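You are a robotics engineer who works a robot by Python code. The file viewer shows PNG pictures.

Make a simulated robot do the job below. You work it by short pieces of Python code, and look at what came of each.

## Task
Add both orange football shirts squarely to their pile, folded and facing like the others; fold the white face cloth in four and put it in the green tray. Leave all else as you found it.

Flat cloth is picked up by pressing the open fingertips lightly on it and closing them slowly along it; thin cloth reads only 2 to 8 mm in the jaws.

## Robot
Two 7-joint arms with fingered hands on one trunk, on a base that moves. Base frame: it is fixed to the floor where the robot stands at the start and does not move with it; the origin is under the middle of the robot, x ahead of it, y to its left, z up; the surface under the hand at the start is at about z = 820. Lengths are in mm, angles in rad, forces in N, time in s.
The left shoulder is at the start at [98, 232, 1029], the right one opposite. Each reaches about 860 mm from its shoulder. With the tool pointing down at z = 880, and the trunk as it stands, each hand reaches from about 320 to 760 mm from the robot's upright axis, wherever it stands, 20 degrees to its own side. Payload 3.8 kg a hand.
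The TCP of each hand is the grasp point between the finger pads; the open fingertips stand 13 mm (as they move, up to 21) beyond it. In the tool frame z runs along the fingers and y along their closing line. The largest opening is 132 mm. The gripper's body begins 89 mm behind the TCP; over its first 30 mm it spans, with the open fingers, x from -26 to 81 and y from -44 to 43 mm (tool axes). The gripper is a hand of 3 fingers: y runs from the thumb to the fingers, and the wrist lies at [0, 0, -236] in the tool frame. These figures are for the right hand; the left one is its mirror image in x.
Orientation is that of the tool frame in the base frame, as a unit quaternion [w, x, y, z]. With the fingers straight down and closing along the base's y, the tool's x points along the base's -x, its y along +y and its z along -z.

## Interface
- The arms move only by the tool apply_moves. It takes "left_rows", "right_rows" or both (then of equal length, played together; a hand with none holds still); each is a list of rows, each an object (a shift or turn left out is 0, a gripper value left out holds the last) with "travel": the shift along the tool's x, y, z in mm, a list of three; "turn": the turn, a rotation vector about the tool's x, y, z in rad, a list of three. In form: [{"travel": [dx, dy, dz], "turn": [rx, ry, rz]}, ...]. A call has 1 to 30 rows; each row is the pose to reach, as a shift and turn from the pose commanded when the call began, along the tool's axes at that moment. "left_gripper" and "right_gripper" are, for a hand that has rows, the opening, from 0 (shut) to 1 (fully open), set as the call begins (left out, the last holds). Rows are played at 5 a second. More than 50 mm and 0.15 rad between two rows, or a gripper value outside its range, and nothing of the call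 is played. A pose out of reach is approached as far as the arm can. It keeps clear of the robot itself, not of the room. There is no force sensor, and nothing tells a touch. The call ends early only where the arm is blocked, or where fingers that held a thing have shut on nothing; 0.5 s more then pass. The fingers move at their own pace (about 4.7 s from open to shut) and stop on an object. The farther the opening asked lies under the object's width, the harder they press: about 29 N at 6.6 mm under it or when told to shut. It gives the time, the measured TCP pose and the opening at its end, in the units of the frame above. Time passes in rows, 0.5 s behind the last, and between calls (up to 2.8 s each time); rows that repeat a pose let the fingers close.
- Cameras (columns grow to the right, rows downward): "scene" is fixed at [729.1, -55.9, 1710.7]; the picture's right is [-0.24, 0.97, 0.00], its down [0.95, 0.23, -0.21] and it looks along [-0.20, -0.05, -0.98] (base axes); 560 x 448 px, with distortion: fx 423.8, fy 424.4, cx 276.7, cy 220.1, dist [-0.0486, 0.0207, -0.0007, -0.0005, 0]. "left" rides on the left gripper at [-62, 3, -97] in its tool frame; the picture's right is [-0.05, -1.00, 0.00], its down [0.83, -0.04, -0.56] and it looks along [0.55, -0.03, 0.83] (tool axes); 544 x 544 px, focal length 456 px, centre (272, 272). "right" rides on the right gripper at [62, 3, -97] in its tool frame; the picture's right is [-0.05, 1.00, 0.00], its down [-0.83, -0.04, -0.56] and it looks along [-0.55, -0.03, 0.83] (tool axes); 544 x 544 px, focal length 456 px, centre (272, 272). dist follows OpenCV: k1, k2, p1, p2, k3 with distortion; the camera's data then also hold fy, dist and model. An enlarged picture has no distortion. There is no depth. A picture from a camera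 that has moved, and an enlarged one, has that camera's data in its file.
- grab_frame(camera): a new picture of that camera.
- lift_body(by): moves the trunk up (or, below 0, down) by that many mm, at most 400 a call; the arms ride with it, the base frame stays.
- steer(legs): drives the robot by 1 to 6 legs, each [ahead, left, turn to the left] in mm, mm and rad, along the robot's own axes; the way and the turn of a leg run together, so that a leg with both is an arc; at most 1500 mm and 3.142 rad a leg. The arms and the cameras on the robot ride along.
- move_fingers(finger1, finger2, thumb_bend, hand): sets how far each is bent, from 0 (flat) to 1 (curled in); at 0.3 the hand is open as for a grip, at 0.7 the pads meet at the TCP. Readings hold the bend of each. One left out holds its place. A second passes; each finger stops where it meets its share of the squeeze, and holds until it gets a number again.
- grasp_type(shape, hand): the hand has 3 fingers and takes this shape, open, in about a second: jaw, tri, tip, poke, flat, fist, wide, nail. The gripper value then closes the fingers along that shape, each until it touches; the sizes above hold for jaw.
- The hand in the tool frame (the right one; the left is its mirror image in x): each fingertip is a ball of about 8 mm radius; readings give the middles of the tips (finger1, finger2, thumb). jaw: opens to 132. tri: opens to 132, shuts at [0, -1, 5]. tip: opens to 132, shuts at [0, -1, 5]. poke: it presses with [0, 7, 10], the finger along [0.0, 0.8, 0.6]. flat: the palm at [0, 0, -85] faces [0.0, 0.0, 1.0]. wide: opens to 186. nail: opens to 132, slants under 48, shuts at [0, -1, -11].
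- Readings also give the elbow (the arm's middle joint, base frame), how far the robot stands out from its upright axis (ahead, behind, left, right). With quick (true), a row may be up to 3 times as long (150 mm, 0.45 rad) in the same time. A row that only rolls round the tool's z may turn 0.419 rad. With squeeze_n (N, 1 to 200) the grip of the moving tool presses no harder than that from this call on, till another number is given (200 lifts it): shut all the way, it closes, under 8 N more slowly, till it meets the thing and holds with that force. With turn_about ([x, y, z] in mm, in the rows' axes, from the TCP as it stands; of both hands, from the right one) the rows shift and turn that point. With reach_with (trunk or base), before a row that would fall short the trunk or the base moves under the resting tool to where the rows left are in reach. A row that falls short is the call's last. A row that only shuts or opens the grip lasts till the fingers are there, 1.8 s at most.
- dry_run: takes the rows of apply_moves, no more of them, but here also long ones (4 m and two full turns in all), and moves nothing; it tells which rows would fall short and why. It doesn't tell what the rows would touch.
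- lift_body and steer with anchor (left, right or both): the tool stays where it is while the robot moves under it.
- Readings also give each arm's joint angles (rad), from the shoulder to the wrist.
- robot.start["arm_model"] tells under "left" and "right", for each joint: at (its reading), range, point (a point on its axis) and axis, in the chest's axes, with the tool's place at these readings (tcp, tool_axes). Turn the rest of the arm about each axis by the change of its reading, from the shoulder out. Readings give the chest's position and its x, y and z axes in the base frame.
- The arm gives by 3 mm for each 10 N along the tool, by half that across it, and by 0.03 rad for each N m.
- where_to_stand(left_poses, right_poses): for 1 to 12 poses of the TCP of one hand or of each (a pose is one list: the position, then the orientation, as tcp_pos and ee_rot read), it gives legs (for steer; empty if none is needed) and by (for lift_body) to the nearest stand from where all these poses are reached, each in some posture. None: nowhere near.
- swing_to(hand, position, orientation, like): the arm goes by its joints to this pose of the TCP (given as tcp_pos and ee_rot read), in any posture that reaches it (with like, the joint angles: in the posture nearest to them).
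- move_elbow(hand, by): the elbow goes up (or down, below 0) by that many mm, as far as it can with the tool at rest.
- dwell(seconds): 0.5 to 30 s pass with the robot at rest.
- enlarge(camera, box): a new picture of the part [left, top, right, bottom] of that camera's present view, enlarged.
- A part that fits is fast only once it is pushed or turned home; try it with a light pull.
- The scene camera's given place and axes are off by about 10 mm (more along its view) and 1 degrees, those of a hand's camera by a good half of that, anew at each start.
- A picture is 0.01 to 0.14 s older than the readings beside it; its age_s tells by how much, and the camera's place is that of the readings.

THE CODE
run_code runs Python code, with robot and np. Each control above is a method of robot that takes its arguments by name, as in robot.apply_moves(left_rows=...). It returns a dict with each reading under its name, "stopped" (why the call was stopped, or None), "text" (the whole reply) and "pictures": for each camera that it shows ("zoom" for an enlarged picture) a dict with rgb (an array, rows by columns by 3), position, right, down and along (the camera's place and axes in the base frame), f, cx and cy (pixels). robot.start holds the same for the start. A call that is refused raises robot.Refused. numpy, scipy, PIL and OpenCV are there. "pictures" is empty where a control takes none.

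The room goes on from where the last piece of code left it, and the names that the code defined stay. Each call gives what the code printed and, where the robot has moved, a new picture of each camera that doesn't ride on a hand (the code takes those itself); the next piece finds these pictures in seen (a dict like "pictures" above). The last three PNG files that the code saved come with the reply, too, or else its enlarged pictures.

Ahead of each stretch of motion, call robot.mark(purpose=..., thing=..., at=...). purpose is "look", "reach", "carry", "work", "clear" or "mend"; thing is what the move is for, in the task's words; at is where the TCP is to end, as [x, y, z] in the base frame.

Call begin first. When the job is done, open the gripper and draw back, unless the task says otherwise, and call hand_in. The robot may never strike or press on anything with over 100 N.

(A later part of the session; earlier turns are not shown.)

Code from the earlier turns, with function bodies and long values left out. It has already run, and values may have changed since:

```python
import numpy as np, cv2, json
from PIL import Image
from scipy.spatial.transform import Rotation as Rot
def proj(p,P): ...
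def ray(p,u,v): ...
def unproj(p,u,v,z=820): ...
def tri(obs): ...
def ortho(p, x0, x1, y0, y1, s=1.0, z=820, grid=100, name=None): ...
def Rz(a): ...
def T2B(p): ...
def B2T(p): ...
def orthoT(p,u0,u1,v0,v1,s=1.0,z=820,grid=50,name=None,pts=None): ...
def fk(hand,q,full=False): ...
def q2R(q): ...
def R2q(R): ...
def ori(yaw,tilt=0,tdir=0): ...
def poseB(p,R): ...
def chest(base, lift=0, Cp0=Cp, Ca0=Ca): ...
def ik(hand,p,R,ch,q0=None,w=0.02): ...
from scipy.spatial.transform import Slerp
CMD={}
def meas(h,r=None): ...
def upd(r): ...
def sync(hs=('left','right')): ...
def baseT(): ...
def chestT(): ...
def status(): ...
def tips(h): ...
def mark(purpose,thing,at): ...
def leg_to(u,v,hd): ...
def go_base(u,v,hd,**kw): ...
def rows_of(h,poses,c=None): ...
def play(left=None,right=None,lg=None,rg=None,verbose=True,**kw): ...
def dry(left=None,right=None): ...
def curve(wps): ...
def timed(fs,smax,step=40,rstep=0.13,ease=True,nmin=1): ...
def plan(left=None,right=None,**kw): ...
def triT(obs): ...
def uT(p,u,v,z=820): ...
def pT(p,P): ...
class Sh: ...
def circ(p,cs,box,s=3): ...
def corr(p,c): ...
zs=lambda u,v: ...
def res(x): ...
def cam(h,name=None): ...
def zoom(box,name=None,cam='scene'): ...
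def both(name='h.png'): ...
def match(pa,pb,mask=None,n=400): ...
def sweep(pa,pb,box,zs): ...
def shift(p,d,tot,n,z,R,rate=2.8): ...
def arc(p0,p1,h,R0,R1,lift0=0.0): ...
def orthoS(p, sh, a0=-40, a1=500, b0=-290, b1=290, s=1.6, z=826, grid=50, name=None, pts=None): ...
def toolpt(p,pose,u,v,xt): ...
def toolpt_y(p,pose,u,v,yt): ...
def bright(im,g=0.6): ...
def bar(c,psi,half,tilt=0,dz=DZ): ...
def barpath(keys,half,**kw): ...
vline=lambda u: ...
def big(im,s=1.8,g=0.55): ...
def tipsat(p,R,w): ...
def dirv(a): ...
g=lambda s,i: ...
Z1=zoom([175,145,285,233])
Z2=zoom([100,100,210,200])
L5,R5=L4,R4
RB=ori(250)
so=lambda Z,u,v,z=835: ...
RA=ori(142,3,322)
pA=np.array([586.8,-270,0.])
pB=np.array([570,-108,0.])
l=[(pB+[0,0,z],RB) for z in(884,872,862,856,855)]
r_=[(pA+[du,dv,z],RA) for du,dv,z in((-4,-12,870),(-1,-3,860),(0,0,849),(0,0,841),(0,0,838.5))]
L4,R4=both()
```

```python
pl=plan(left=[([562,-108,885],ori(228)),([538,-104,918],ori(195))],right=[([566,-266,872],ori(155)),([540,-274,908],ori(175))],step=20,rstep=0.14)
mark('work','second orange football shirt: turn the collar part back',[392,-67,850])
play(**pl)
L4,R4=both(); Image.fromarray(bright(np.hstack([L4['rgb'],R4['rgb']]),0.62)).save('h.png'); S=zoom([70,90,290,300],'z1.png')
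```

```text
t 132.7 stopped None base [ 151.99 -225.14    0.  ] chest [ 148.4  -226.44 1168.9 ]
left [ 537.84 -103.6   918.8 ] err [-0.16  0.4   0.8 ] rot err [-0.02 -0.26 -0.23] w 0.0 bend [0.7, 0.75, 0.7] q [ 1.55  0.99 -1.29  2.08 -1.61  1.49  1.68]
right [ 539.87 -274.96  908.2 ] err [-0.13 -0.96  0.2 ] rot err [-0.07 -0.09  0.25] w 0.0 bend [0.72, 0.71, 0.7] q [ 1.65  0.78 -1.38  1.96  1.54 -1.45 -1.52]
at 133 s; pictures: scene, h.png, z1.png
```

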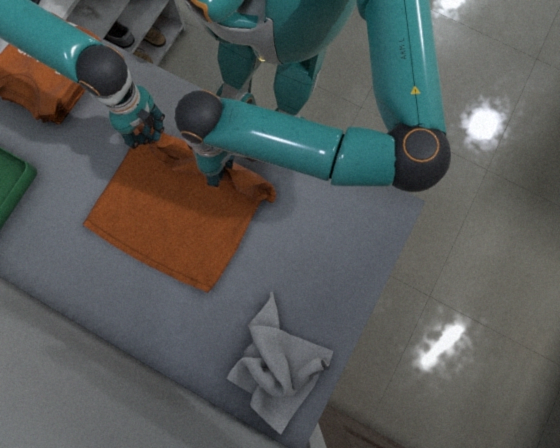

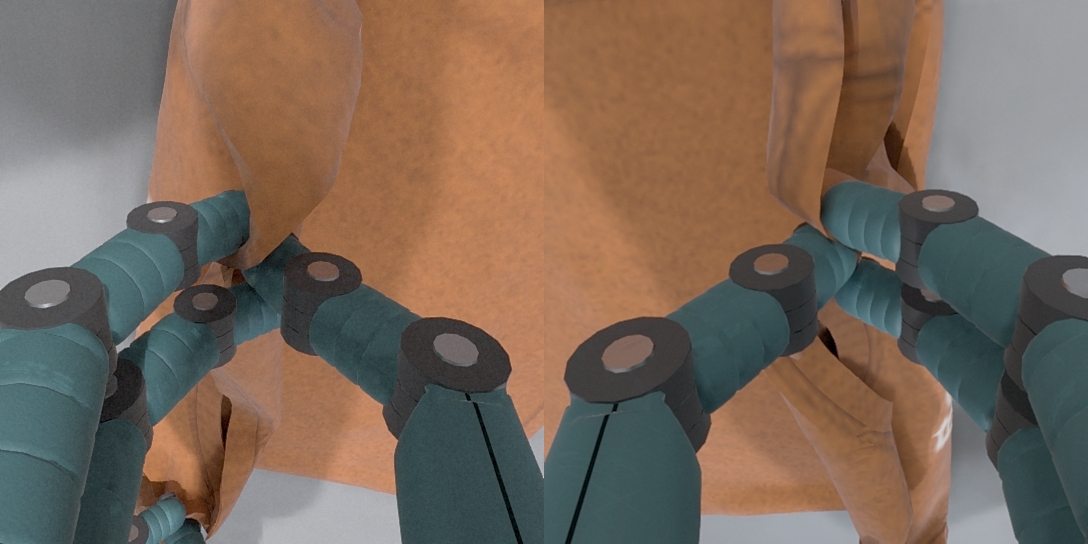

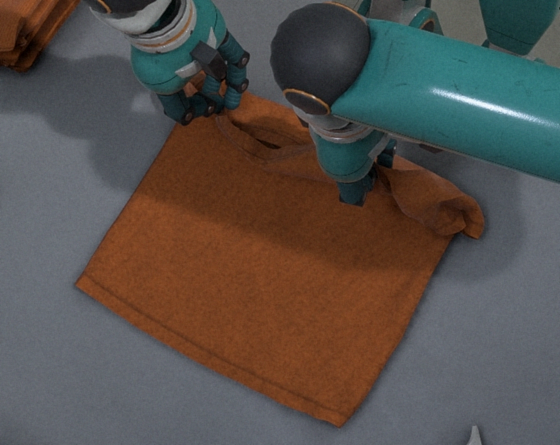

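```python
go_base(85,-200,0); status()
pl=plan(left=[([428,-73,897],ori(175)),([402,-70,851],ori(163,4,0))],right=[([430,-251,890],ori(188)),([400,-250,846],ori(197,4,0))],step=18)
dry(**pl)
play(**pl)
L4,R4=both(); Image.fromarray(bright(np.hstack([L4['rgb'],R4['rgb']]),0.62)).save('h.png'); S=zoom([70,50,310,300]); im=orthoT(S,320,800,-450,50,s=2,z=826,grid=50); Image.fromarray(bright(im,0.65)).save('o.png')
```

```text
t 134.4 stopped None base [  80.17 -202.32    0.  ] chest [  79.43 -201.37 1169.  ]
left [470.05 -79.16 918.9 ] err [0. 0. 0.] rot err [0. 0. 0.] w 0.0 bend [0.7, 0.75, 0.7] q [ 1.55  0.99 -1.29  2.08 -1.61  1.48  1.68]
right [ 471.43 -249.96  908.4 ] err [0. 0. 0.] rot err [0. 0. 0.] w 0.0 bend [0.72, 0.71, 0.7] q [ 1.65  0.78 -1.38  1.96  1.53 -1.45 -1.52]
every row is in reach
left fingertips at the last pose, as now bent (base frame): [[375.0, -150.0, 844.0], [372.0, -177.0, 849.0], [377.0, -166.0, 847.0]]
right fingertips at the last pose, as now bent (base frame): [[328.0, -351.0, 841.0], [325.0, -327.0, 839.0], [336.0, -338.0, 841.0]]
t 136.5 stopped None base [  79.96 -202.27    0.  ] chest [  80.25 -201.37 1169.  ]
left [402.13 -70.51 850.7 ] err [ 0.13 -0.51 -0.3 ] rot err [0.21 0.1  0.2 ] w 0.0 bend [0.7, 0.75, 0.7] q [ 1.42  0.99 -1.41  2.33 -1.91  1.42  1.38]
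right [ 400.83 -250.11  845.6 ] err [ 0.83 -0.11 -0.4 ] rot err [ 0.32  0.13 -0.19] w 0.0 bend [0.72, 0.71, 0.7] q [ 1.55  0.73 -1.5   2.2   1.26 -1.39 -1.6 ]
at 137 s; pictures: scene, h.png, o.png
```

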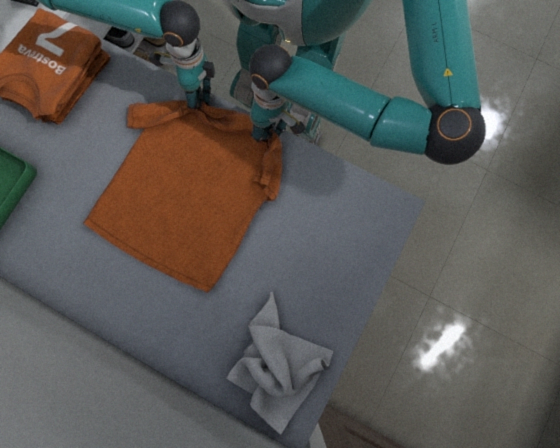

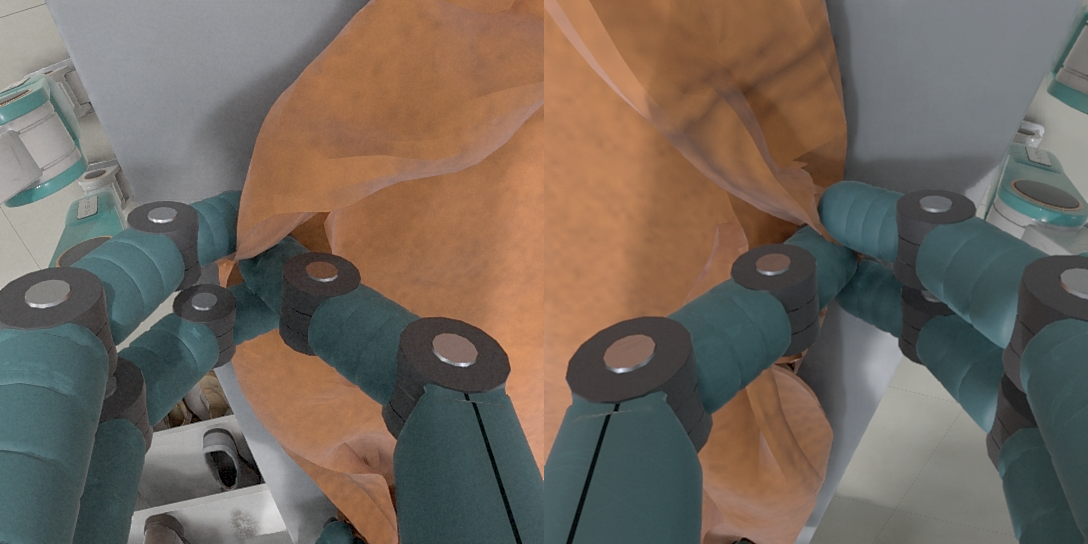

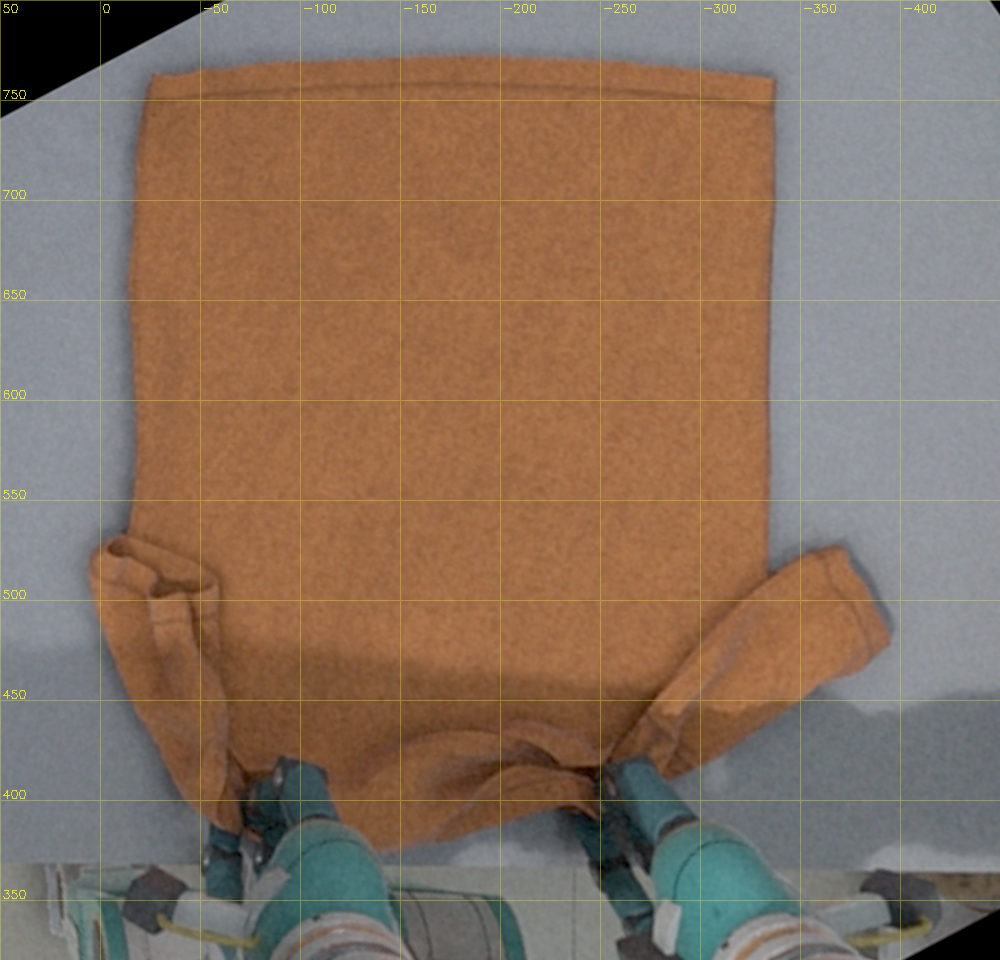

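```python
pl=plan(left=[([391,-66,847],ori(163,2,0))],right=[([373,-252,842],ori(197,2,0))],step=10)
dry(**pl)
play(**pl)
L4,R4=both(); Image.fromarray(bright(np.hstack([L4['rgb'],R4['rgb']]),0.62)).save('h.png'); S=zoom([70,50,310,300]); im=orthoT(S,320,800,-450,50,s=2,z=826,grid=50); Image.fromarray(bright(im,0.65)).save('o.png')
```

```text
every row is in reach
left fingertips at the last pose, as now bent (base frame): [[365.0, -144.0, 840.0], [362.0, -170.0, 845.0], [367.0, -159.0, 843.0]]
right fingertips at the last pose, as now bent (base frame): [[303.0, -346.0, 837.0], [298.0, -322.0, 835.0], [308.0, -334.0, 837.0]]
t 137.8 stopped None base [  79.93 -202.17    0.  ] chest [  80.13 -201.3  1169.  ]
left [391.57 -66.11 846.6 ] err [ 0.57 -0.11 -0.4 ] rot err [0.19 0.29 0.29] w 0.0 bend [0.7, 0.75, 0.7] q [ 1.4   1.   -1.41  2.34 -1.89  1.42  1.37]
right [ 373.1  -252.08  841.3 ] err [ 0.1  -0.08 -0.7 ] rot err [ 0.09 -0.16 -0.04] w 0.0 bend [0.72, 0.71, 0.7] q [ 1.53  0.72 -1.51  2.26  1.25 -1.41 -1.54]
at 139 s; pictures: scene, h.png, o.png
```

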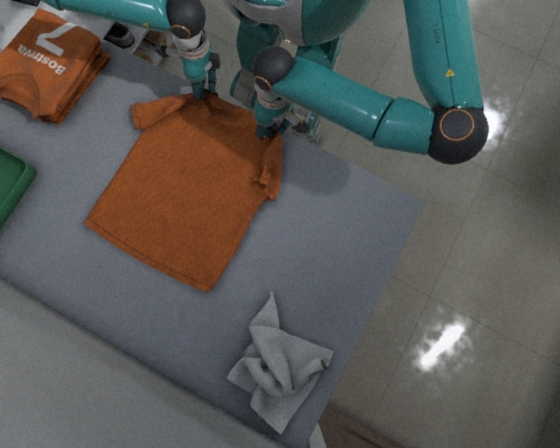

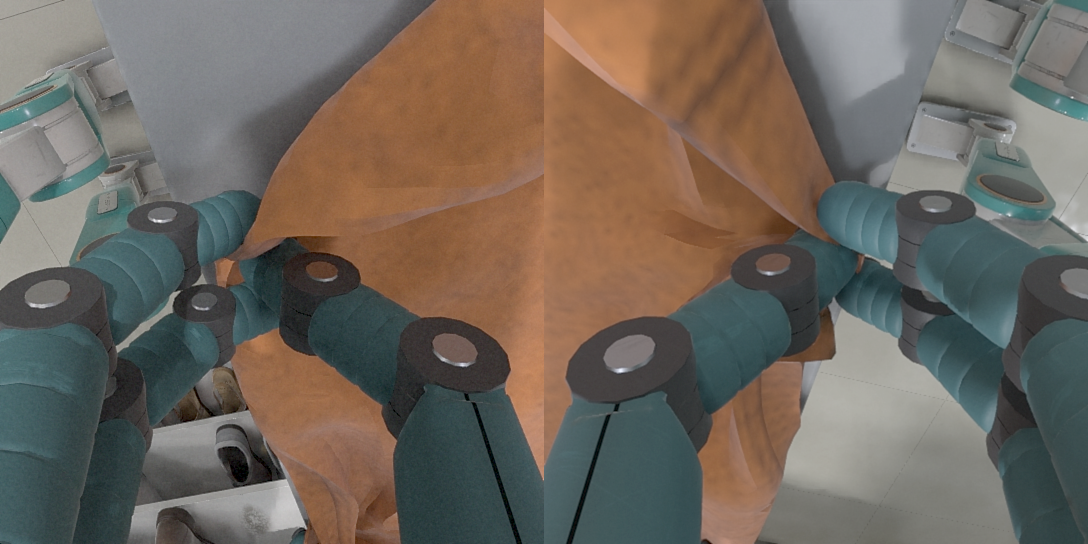

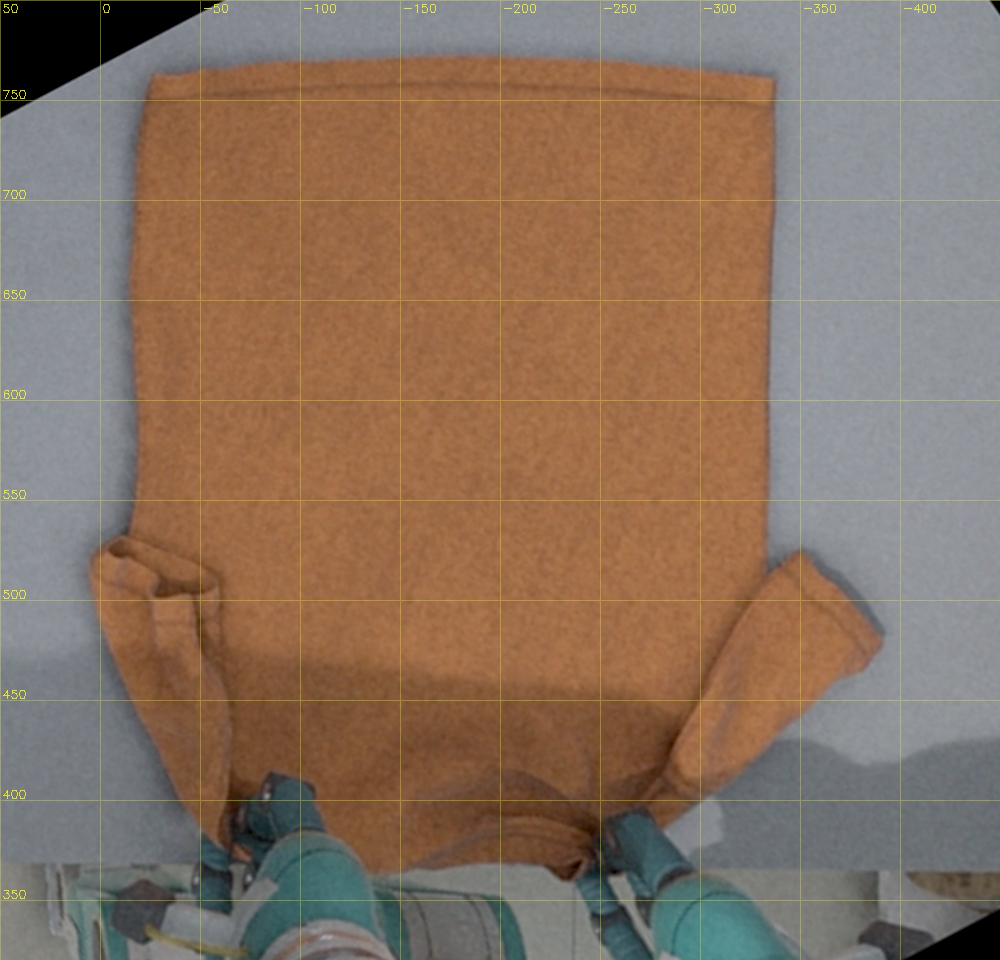

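```python
mark('work','second orange football shirt: turn the collar part back',[361,-253,841])
play(right=[(np.array([367,-252.5,841.5]),CMD['right'][1]),(np.array([361,-253,841.]),CMD['right'][1])],verbose=False)
pl0,Rl0=CMD['left']; pr0,Rr0=CMD['right']
sl=Slerp([0,1],Rot.from_matrix(np.array([Rl0,ori(180)]))); sr=Slerp([0,1],Rot.from_matrix(np.array([Rr0,ori(180)])))
prof=((0,0,0,0),(-1,0,1,0),(-2,0,3,0),(-4,0,8,0),(-6,2,20,.1),(-4,10,42,.25),(8,24,64,.5),(30,38,78,.75),(52,48,84,.92),(62,52,85,1))
l=[(pl0+[du,d,z],sl(w).as_matrix()) for du,d,z,w in prof]; r_=[(pr0+[du*1.5,-d*2,z],sr(w).as_matrix()) for du,d,z,w in prof]
dry(left=l,right=r_)
mark('clear','second orange football shirt: let go of the shoulders',l[-1][0])
play(left=l,right=r_,lg=34,rg=34)
L4,R4=both(); Image.fromarray(bright(np.hstack([L4['rgb'],R4['rgb']]),0.62)).save('h.png'); S=zoom([70,50,310,300]); im=orthoT(S,320,800,-450,50,s=2,z=826,grid=50); Image.fromarray(bright(im,0.65)).save('o.png')
```

```text
every row is in reach
left fingertips at the last pose, as now bent (base frame): [[433.0, -109.0, 925.0], [438.0, -135.0, 930.0], [440.0, -123.0, 928.0]]
right fingertips at the last pose, as now bent (base frame): [[352.0, -467.0, 920.0], [355.0, -443.0, 918.0], [361.0, -457.0, 920.0]]
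t 142.7 stopped None base [  79.93 -202.17    0.  ] chest [  79.96 -201.44 1169.2 ]
left [453.49 -14.24 932.  ] err [ 0.49 -0.24  0.  ] rot err [-0.25  0.05  0.15] w 35.3 bend [0.6, 0.6, 0.59] q [ 1.51  1.22 -1.26  2.2  -1.56  1.46  1.32]
right [ 454.25 -357.77  925.6 ] err [ 0.25 -0.77 -0.4 ] rot err [ 0.39  0.13 -0.01] w 35.6 bend [0.6, 0.59, 0.59] q [ 1.59  1.14 -1.35  2.18  1.58 -1.41 -1.75]
at 143 s; pictures: scene, h.png, o.png
```

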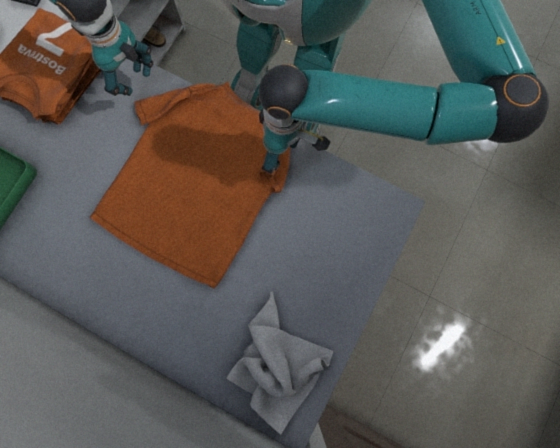

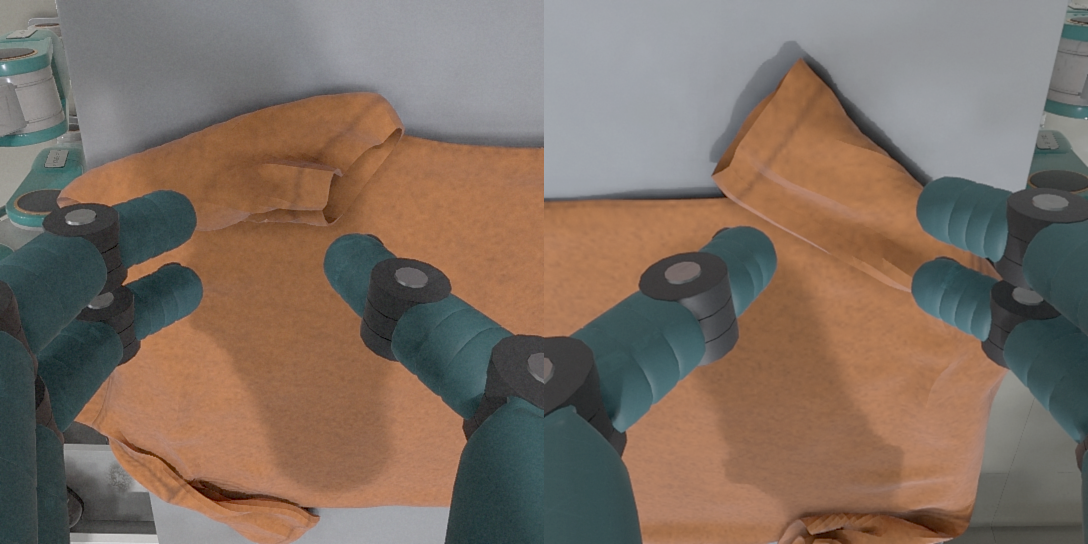

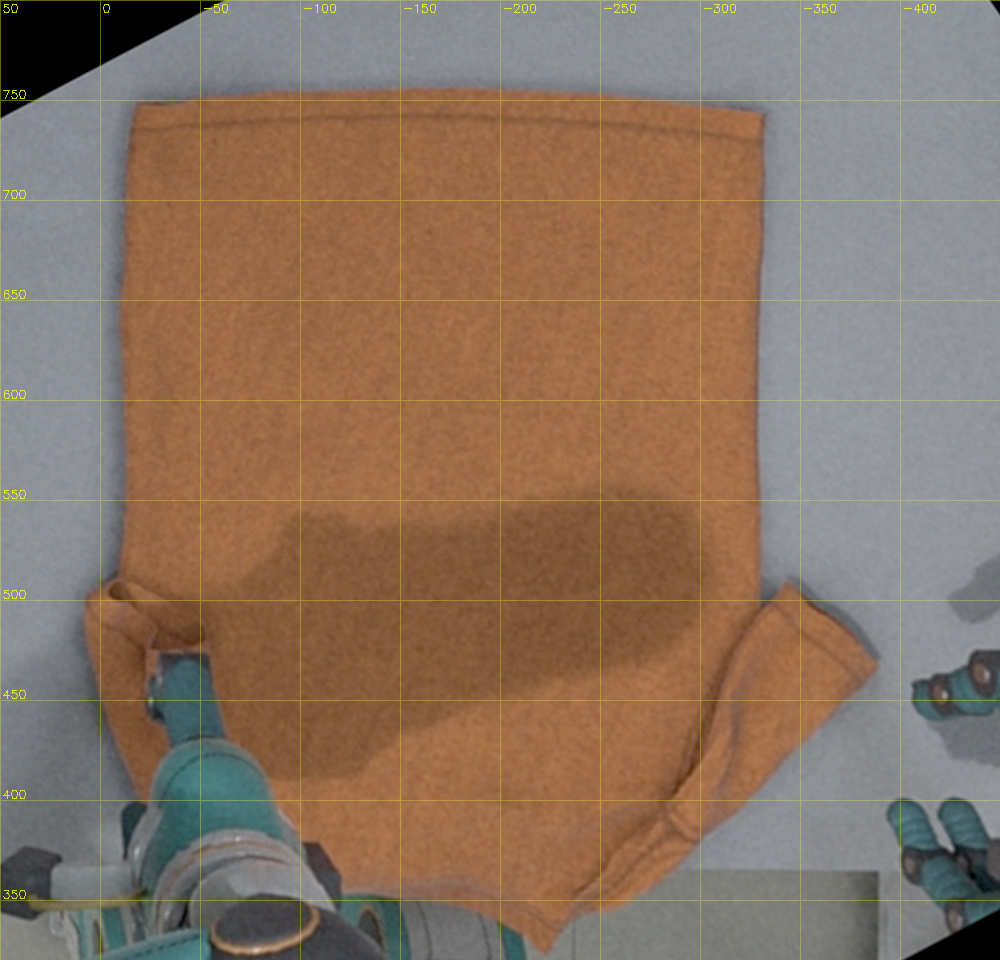

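```python
ZL=zoom([230,70,430,270],None,'left'); ZR=zoom([150,40,390,280],None,'right')
Image.fromarray(np.hstack([bright(ZL['rgb'],0.6),bright(ZR['rgb'],0.6)])).save('h.png')
Z1=zoom([235,125,325,215]); Z2=zoom([120,65,230,155])
Image.fromarray(np.hstack([bright(Z1['rgb'],0.6),bright(Z2['rgb'],0.6)])).save('z1.png'); print(Z1['rgb'].shape,Z2['rgb'].shape)
L5,R5=L4,R4
```

```text
(445, 560, 3) (445, 560, 3)
at 143 s; pictures: h.png, z1.png
```

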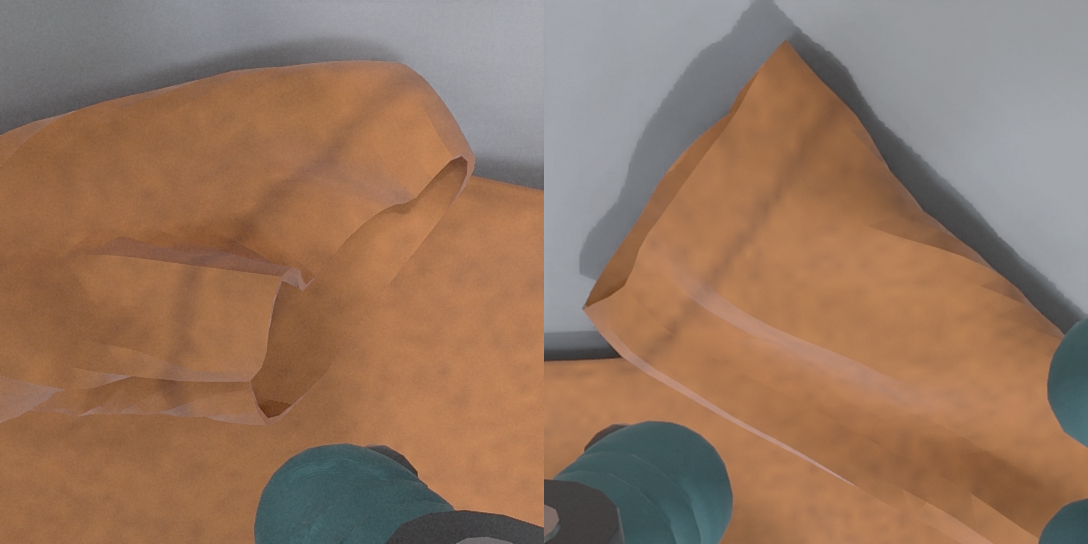

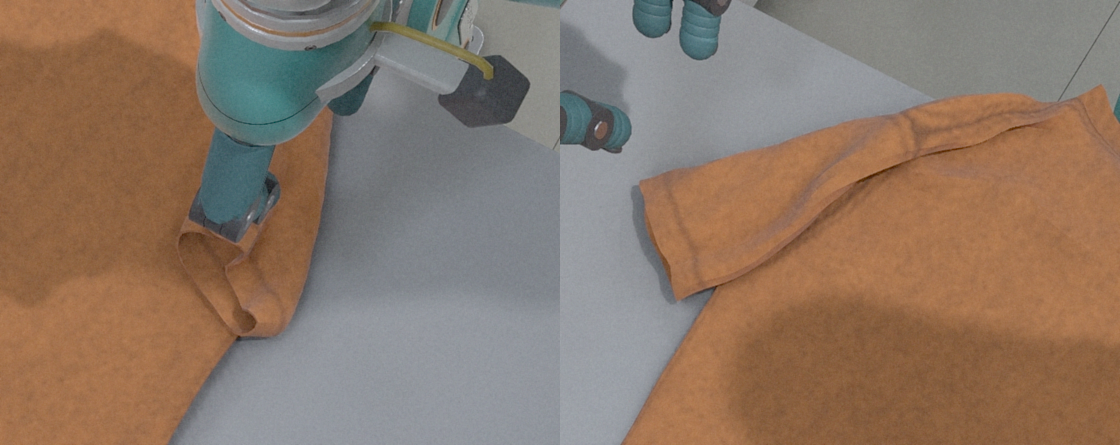

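```python
print('A top',triT([(ZR,40,307),(Z2,118,300),(L5,318,517)]),'A other',triT([(ZR,242,40),(Z2,80,183)]))
print('A arm',triT([(Z2,356,156),(L5,150,462)]))
print('B top',triT([(ZL,272,415),(Z1,181,238)]),'B pleat',triT([(ZL,308,284),(Z1,227,268)]),'B out',triT([(ZL,462,157),(Z1,247,330)]))
def chest2(base,lift):
    w=lift/150; pit=np.radians(31.6+(11.7-31.6)*w); cp=np.array([53*(1-w),0,1016+153*w]); ca=Rot.from_rotvec([0,pit,0]).as_matrix()
    Rb=Rz(np.radians(base[2])); return np.array([base[0],base[1],0])+Rb@cp, Rb@ca
def segd(a,b,c,d):
    t=np.linspace(0,1,12)[:,None]; P=a+(b-a)*t; Q=c+(d-c)*t; return np.linalg.norm(P[:,None]-Q[None],axis=2).min()
QN={'left':np.array([1.9,.9,-1.45,1.7,-1.5,1.4,1.0]),'right':np.array([1.9,.9,-1.45,1.7,1.6,-1.4,-1.7])}
def armpts(h,p,R,ch,lift):
    q0=QN[h].copy(); q0[0]=2.35-0.8*lift/150; q0[2]=-1.58+0.15*lift/150
    q,e1,e2=ik(h,p,R,ch,q0,w=np.array([.06,.002,.06,.002,.002,.002,.002])); P,Rt,pts,_=fk(h,q,True)
    W=lambda x:ch[0]+ch[1]@x
    return q,e1,[W(pts[1]),W(pts[3]),W(pts[5]),W(P)]
def evalst(base,lift,pairs):
    ch=chest2(base,lift); worst=0; cl=1e9; em=9; ex=0; body=1e9
    for (pl_,Rl_),(pr_,Rr_) in pairs:
        ql,el,A_=armpts('left',pl_,Rl_,ch,lift); qr,er,B_=armpts('right',pr_,Rr_,ch,lift)
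        worst=max(worst,el,er); em=min(em,ql[3],qr[3]); ex=max(ex,ql[3],qr[3])
        cl=min(cl,min(segd(A_[i],A_[i+1],B_[j],B_[j+1]) for i in range(3) for j in range(3) if i+j>0))
        for X in(A_,B_): body=min(body,min(segd(X[i],X[i+1],ch[0],ch[0]+1e-3) for i in(1,2)))
    return round(worst,1),round(cl),round(em,2),round(ex,2),round(body)
foldA=[(([715,-310,838],ori(90)),([495,-338,840],ori(130))),(([715,-260,865],ori(90)),([448,-255,960],ori(180))),(([715,-205,845],ori(90)),([442,-120,850],ori(220,10,90)))]
for base in((90,-100,-15),(90,-100,-25),(90,-160,-15),(70,-160,-15),(80,-200,-15),(80,-200,0),(100,-40,-25)):
    for lift in(0,75): print(base,lift,evalst(base,lift,foldA))
```

```text
A top (array([ 511.17, -341.83,  824.83]), [array([-5.1,  1.9]), array([-1. ,  4.3]), array([-3.3,  0.7])]) A other (array([ 466.36, -389.7 ,  823.27]), [array([-3. , -1.3]), array([ 0.9, -0.6])])
A arm (array([ 379.04, -291.49,  805.93]), [array([  7. , -16.7]), array([10.6, -3. ])])
B top (array([486.73, -49.35, 836.82]), [array([-0.1,  0.3]), array([0. , 0.2])]) B pleat (array([489.58, -24.77, 836.9 ]), [array([-0.9,  1.8]), array([0.4, 0.7])]) B out (array([510.65,  -3.07, 837.58]), [array([-2.5,  6.7]), array([1.7, 1.7])])
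(90, -100, -15) 0 (np.float64(0.5), 167, np.float64(0.19), np.float64(2.05), 303)
(90, -100, -15) 75 (np.float64(15.4), 164, np.float64(0.19), np.float64(2.06), 331)
(90, -100, -25) 0 (np.float64(0.0), 208, np.float64(0.94), np.float64(1.89), 305)
(90, -100, -25) 75 (np.float64(0.0), 195, np.float64(0.67), np.float64(1.89), 330)
(90, -160, -15) 0 (np.float64(0.0), 199, np.float64(0.88), np.float64(2.02), 302)
(90, -160, -15) 75 (np.float64(0.0), 181, np.float64(0.58), np.float64(1.98), 325)
(70, -160, -15) 0 (np.float64(0.0), 187, np.float64(0.71), np.float64(1.94), 322)
(70, -160, -15) 75 (np.float64(2.6), 149, np.float64(0.19), np.float64(1.91), 342)
(80, -200, -15) 0 (np.float64(0.0), 182, np.float64(1.01), np.float64(1.95), 316)
(80, -200, -15) 75 (np.float64(0.0), 186, np.float64(0.77), np.float64(1.87), 330)
(80, -200, 0) 0 (np.float64(8.9), 142, np.float64(0.19), np.float64(2.21), 313)
(80, -200, 0) 75 (np.float64(23.1), 118, np.float64(0.19), np.float64(2.11), 328)
(100, -40, -25) 0 (np.float64(0.0), 198, np.float64(0.54), np.float64(2.03), 306)
(100, -40, -25) 75 (np.float64(9.7), 176, np.float64(0.19), np.float64(1.97), 337)
at 143 s; pictures: none, as the robot has not moved
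```

```python
mark('reach','second orange football shirt: right sleeve and hem corner',[484,-342,870])
r=upd(robot.lift_body(by=-150,anchor='both')); sync(); status()
go_base(82,-200,-15); status()
RA=ori(50,2,230); pA=np.array([484,-342,0.]); RH=ori(90,1,90); pH=np.array([720,-307,0.])
pl=plan(left=[([625,-215,905],ori(128)),(pH+[0,0,856],RH)],right=[([452,-395,915],ori(108)),(pA+[0,0,872],RA)],step=36,rstep=0.14)
print(len(pl['left'])); dry(**pl)
```

```text
t 145.6 stopped None base [  79.93 -202.17    0.  ] chest [ 134.8  -201.26 1016.4 ]
left [453.56 -14.12 932.3 ] err [0. 0. 0.] rot err [0. 0. 0.] w 35.3 bend [0.6, 0.6, 0.59] q [ 2.06  1.39 -0.92  2.28 -1.12  1.78  1.45]
right [ 454.76 -357.34  925.9 ] err [0. 0. 0.] rot err [0. 0. 0.] w 35.6 bend [0.6, 0.59, 0.59] q [ 2.13  1.31 -1.01  2.28  2.   -1.74 -1.62]
t 147.0 stopped None base [  84.8  -197.68   -0.25] chest [ 135.06 -212.83 1016.4 ]
left [ 491.06 -114.37  932.  ] err [0. 0. 0.] rot err [0. 0. 0.] w 35.3 bend [0.6, 0.6, 0.59] q [ 2.06  1.39 -0.92  2.28 -1.12  1.78  1.45]
right [ 403.49 -446.24  925.8 ] err [0. 0. 0.] rot err [0. 0. 0.] w 35.6 bend [0.6, 0.59, 0.59] q [ 2.13  1.31 -1.01  2.28  2.   -1.74 -1.62]
17
every row is in reach
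left fingertips at the last pose, as now bent (base frame): [[644.0, -449.0, 852.0], [620.0, -443.0, 852.0], [620.0, -496.0, 852.0]]
right fingertips at the last pose, as now bent (base frame): [[401.0, -424.0, 866.0], [416.0, -442.0, 866.0], [367.0, -463.0, 869.0]]
at 147 s; pictures: scene
```

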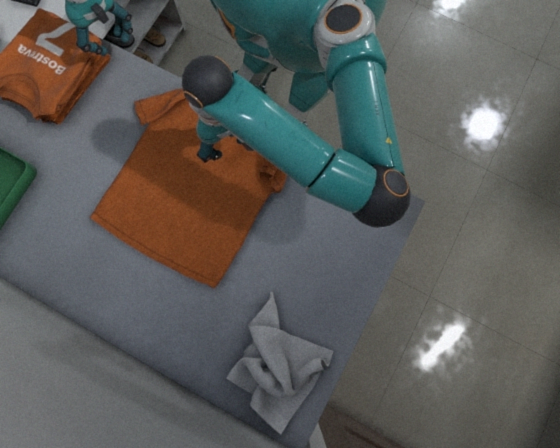

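```python
play(**pl,lg=28,rg=28)
L4,R4=both(); Image.fromarray(bright(np.hstack([L4['rgb'],R4['rgb']]),0.62)).save('h.png')
a=orthoT(L4,660,790,-380,-250,s=3.5,z=824,grid=20,pts=tips('left')); b=orthoT(R4,420,550,-410,-280,s=3.5,z=835,grid=20,pts=tips('right'))
Image.fromarray(bright(np.hstack([a,b]),0.62)).save('o.png')
```

```text
t 150.8 stopped None base [  84.9  -197.65   -0.26] chest [ 135.04 -213.14 1016.3 ]
left [ 719.94 -307.96  856.6 ] err [-0.06 -0.96  0.6 ] rot err [0.01 0.24 0.02] w 27.7 bend [0.62, 0.62, 0.62] q [ 2.16  0.62 -1.25  0.96 -1.55  1.71 -0.49]
right [ 483.66 -342.52  871.8 ] err [-0.34 -0.52 -0.2 ] rot err [-0.05  0.02 -0.1 ] w 28.8 bend [0.62, 0.61, 0.61] q [ 2.29  0.9  -1.37  1.97  1.86 -1.56  0.44]
at 151 s; pictures: scene, h.png, o.png
```

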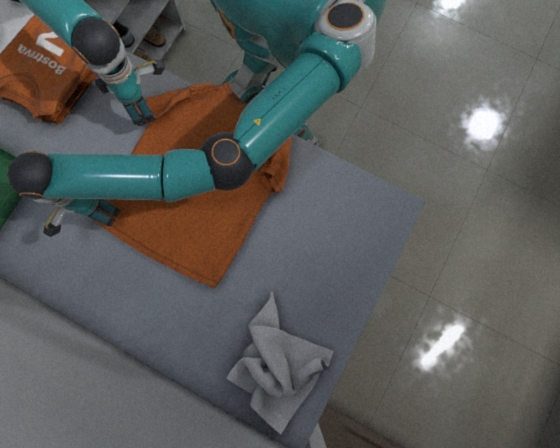

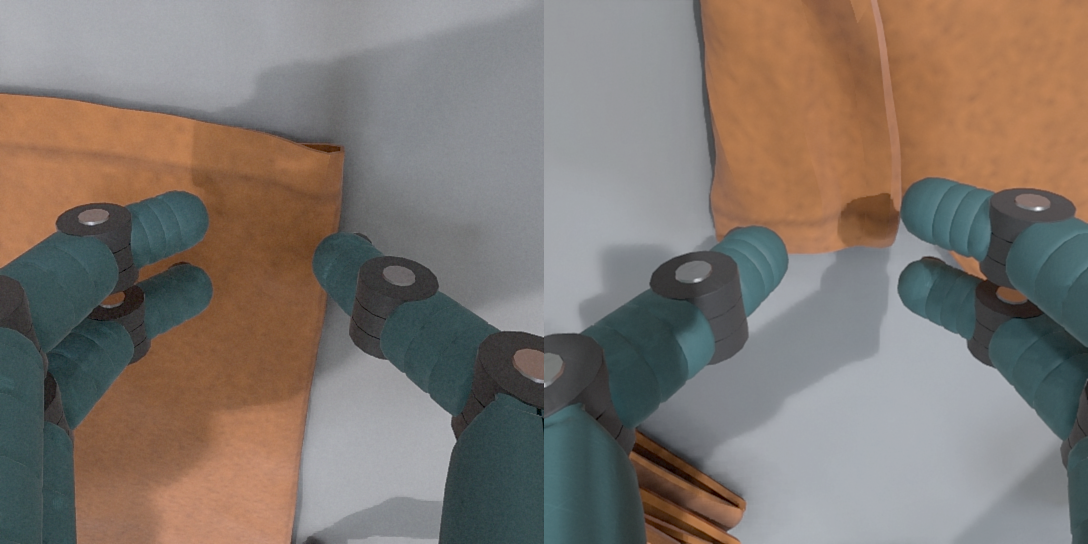

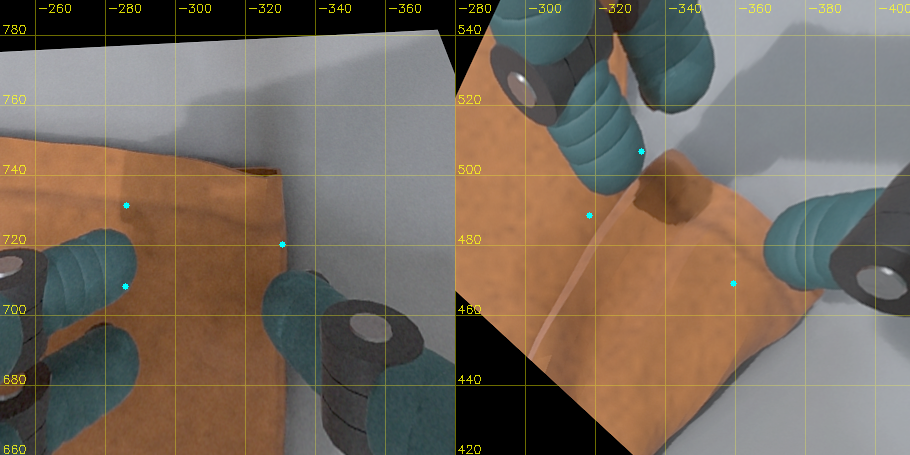

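```python
print('A top',triT([(ZR,40,307),(R4,351,243)]),'other',triT([(ZR,242,40),(R4,176,240)]))
sync()
pA=np.array([480,-338,0.]); pH=np.array([719,-304,0.]); RA=ori(50,2,230)
play(left=[(pH+[0,0,z],RH) for z in(848,841,838,836.5)],right=[(pA+[0,0,z],RA) for z in(858,847,841,839.5)])
L4,R4=both(); Image.fromarray(bright(np.hstack([L4['rgb'],R4['rgb']]),0.62)).save('h.png')
```

```text
A top (array([ 510.5 , -342.71,  827.67]), [array([-5.3,  3.1]), array([-2.8, -1.9])]) other (array([ 467.46, -389.56,  826.84]), [array([-9.9,  3.4]), array([-4.3, -2.6])])
t 151.9 stopped None base [  84.9  -197.65   -0.26] chest [ 134.6  -213.04 1016.3 ]
left [ 719.52 -303.33  840.2 ] err [0.52 0.67 3.7 ] rot err [-0.15 -0.36  0.02] w 28.1 bend [0.62, 0.62, 0.62] q [ 2.13  0.64 -1.25  1.01 -1.56  1.68 -0.47]
right [ 479.85 -338.31  839.8 ] err [-0.15 -0.31  0.3 ] rot err [ 0.07 -0.    0.05] w 28.8 bend [0.62, 0.61, 0.61] q [ 2.24  0.88 -1.4   2.    1.79 -1.52  0.47]
at 152 s; pictures: scene, h.png
```

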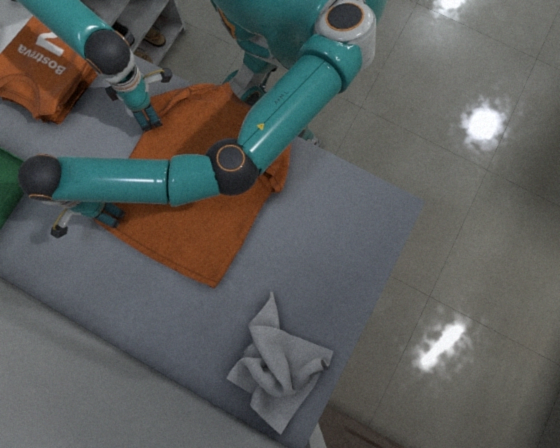

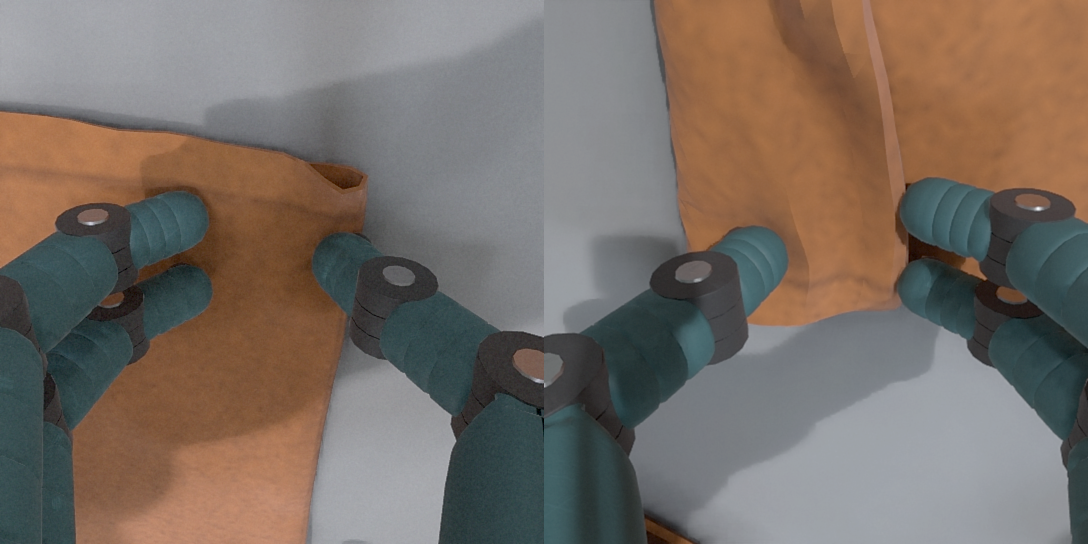

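```python
mark('reach','second orange football shirt: pinch right cuff and hem corner',pA+dirv(230)*12+[0,0,838])
r=play(left=shift(pH,dirv(90),13,7,837.5,RH),right=shift(pA,dirv(230),12,7,837.8,RA),lg=0,rg=0)
L4,R4=both(); Image.fromarray(bright(np.hstack([L4['rgb'],R4['rgb']]),0.62)).save('h.png')
S=zoom([70,50,310,300]); im=orthoT(S,320,800,-450,50,s=2,z=826,grid=50); Image.fromarray(bright(im,0.65)).save('o.png')
```

```text
t 153.8 stopped None base [  84.9  -197.65   -0.26] chest [ 134.6  -213.04 1016.3 ]
left [ 719.28 -291.03  840.6 ] err [ 0.28 -0.03  3.1 ] rot err [-0.15 -0.36  0.02] w 0.0 bend [0.71, 0.71, 0.7] q [ 2.12  0.68 -1.25  1.06 -1.56  1.68 -0.46]
right [ 471.93 -346.74  838.6 ] err [-0.36  0.46  0.8 ] rot err [ 0.07 -0.    0.05] w 0.0 bend [0.71, 0.71, 0.7] q [ 2.23  0.91 -1.4   2.04  1.79 -1.51  0.48]
at 154 s; pictures: scene, h.png, o.png
```

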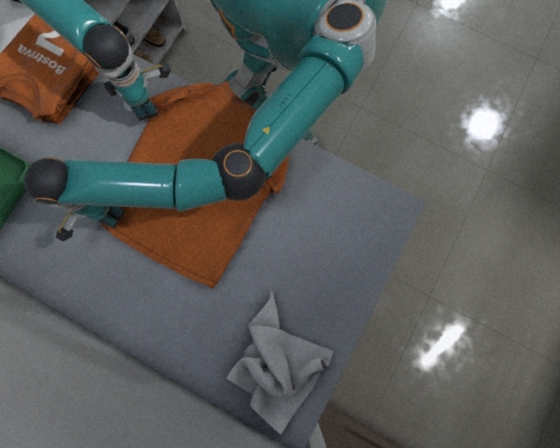

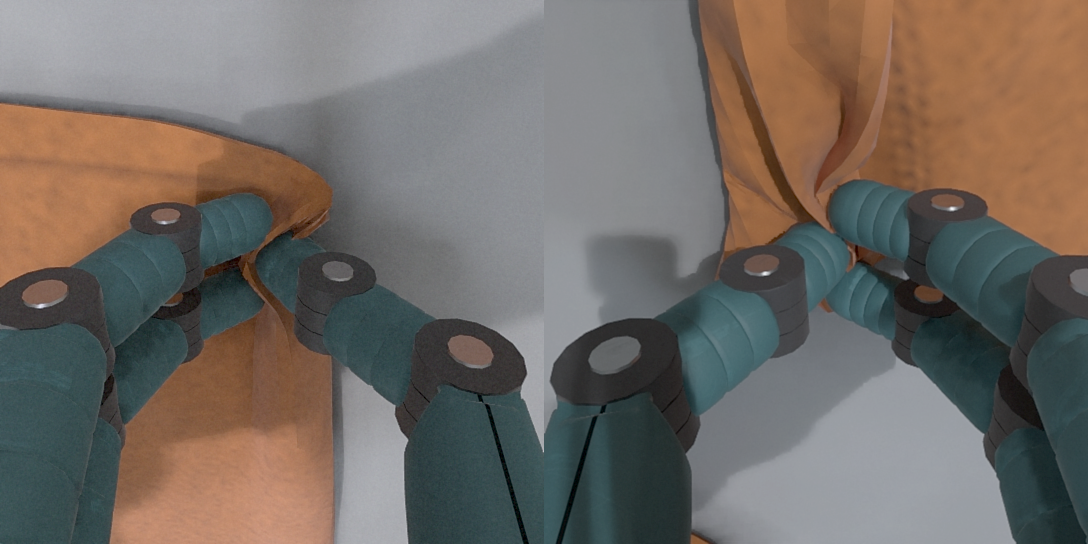

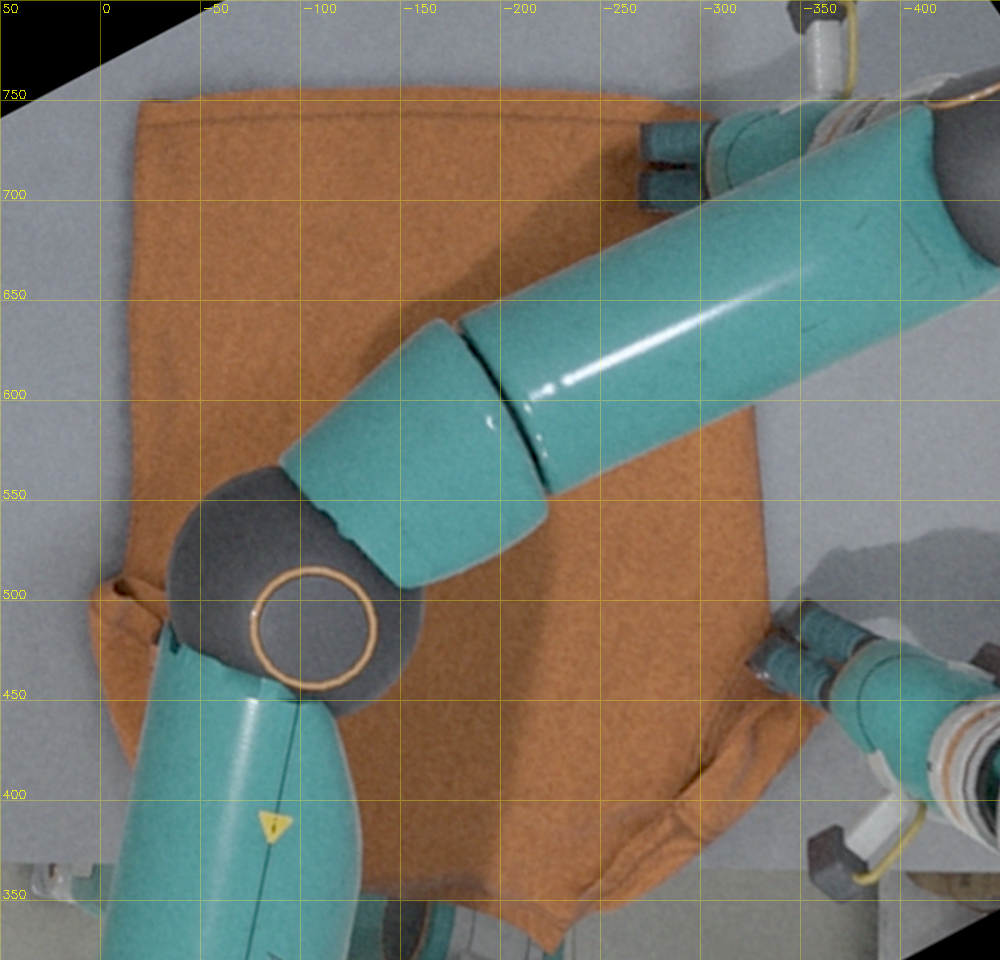

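```python
status()
pl=plan(left=[([719,-290,846],RH),([719,-282,858],RH),([719,-260,866],RH),([719,-240,861],ori(90,3,270)),([719,-226,849],ori(90,6,270))],
        right=[([456,-356,872],ori(58)),([442,-343,908],ori(76)),([441,-268,937],ori(105)),([441,-203,912],ori(128)),([441,-168,850],ori(142))],step=24,rstep=0.13)
print(len(pl['left'])); t=dry(**pl)
if 'every row is in reach' in t:
    mark('work','second orange football shirt: fold right side in',[441,-168,850])
    play(**pl)
    L4,R4=both(); Image.fromarray(bright(np.hstack([L4['rgb'],R4['rgb']]),0.62)).save('h.png')
    S=zoom([70,50,310,300]); im=orthoT(S,320,800,-450,50,s=2,z=826,grid=50); Image.fromarray(bright(im,0.65)).save('o.png')
```

```text
t 153.8 stopped None base [  84.9  -197.65   -0.26] chest [ 134.6  -213.04 1016.3 ]
left [ 719.28 -291.03  840.6 ] err [ 0.28 -0.03  3.1 ] rot err [-0.15 -0.36  0.02] w 0.0 bend [0.71, 0.71, 0.7] q [ 2.12  0.68 -1.25  1.06 -1.56  1.68 -0.46]
right [ 471.93 -346.74  838.6 ] err [-0.36  0.46  0.8 ] rot err [ 0.07 -0.    0.05] w 0.0 bend [0.71, 0.71, 0.7] q [ 2.23  0.91 -1.4   2.04  1.79 -1.51  0.48]
17
every row is in reach
left fingertips at the last pose, as now bent (base frame): [[657.0, -389.0, 843.0], [634.0, -382.0, 843.0], [643.0, -398.0, 844.0]]
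right fingertips at the last pose, as now bent (base frame): [[377.0, -272.0, 844.0], [397.0, -259.0, 845.0], [393.0, -274.0, 845.0]]
t 157.9 stopped None base [  84.9  -197.65   -0.26] chest [ 135.4  -212.95 1015.2 ]
left [ 719.16 -226.39  848.9 ] err [ 0.16 -0.39 -0.1 ] rot err [-0.12 -0.06 -0.23] w 0.0 bend [0.71, 0.71, 0.7] q [ 2.02  0.95 -1.16  1.33 -1.5   1.62 -0.46]
right [ 441.53 -167.62  850.2 ] err [0.53 0.38 0.2 ] rot err [0.1  0.06 0.08] w 0.0 bend [0.72, 0.72, 0.7] q [ 2.3   0.39 -1.29  1.8   1.75 -1.57 -0.82]
at 158 s; pictures: scene, h.png, o.png
```

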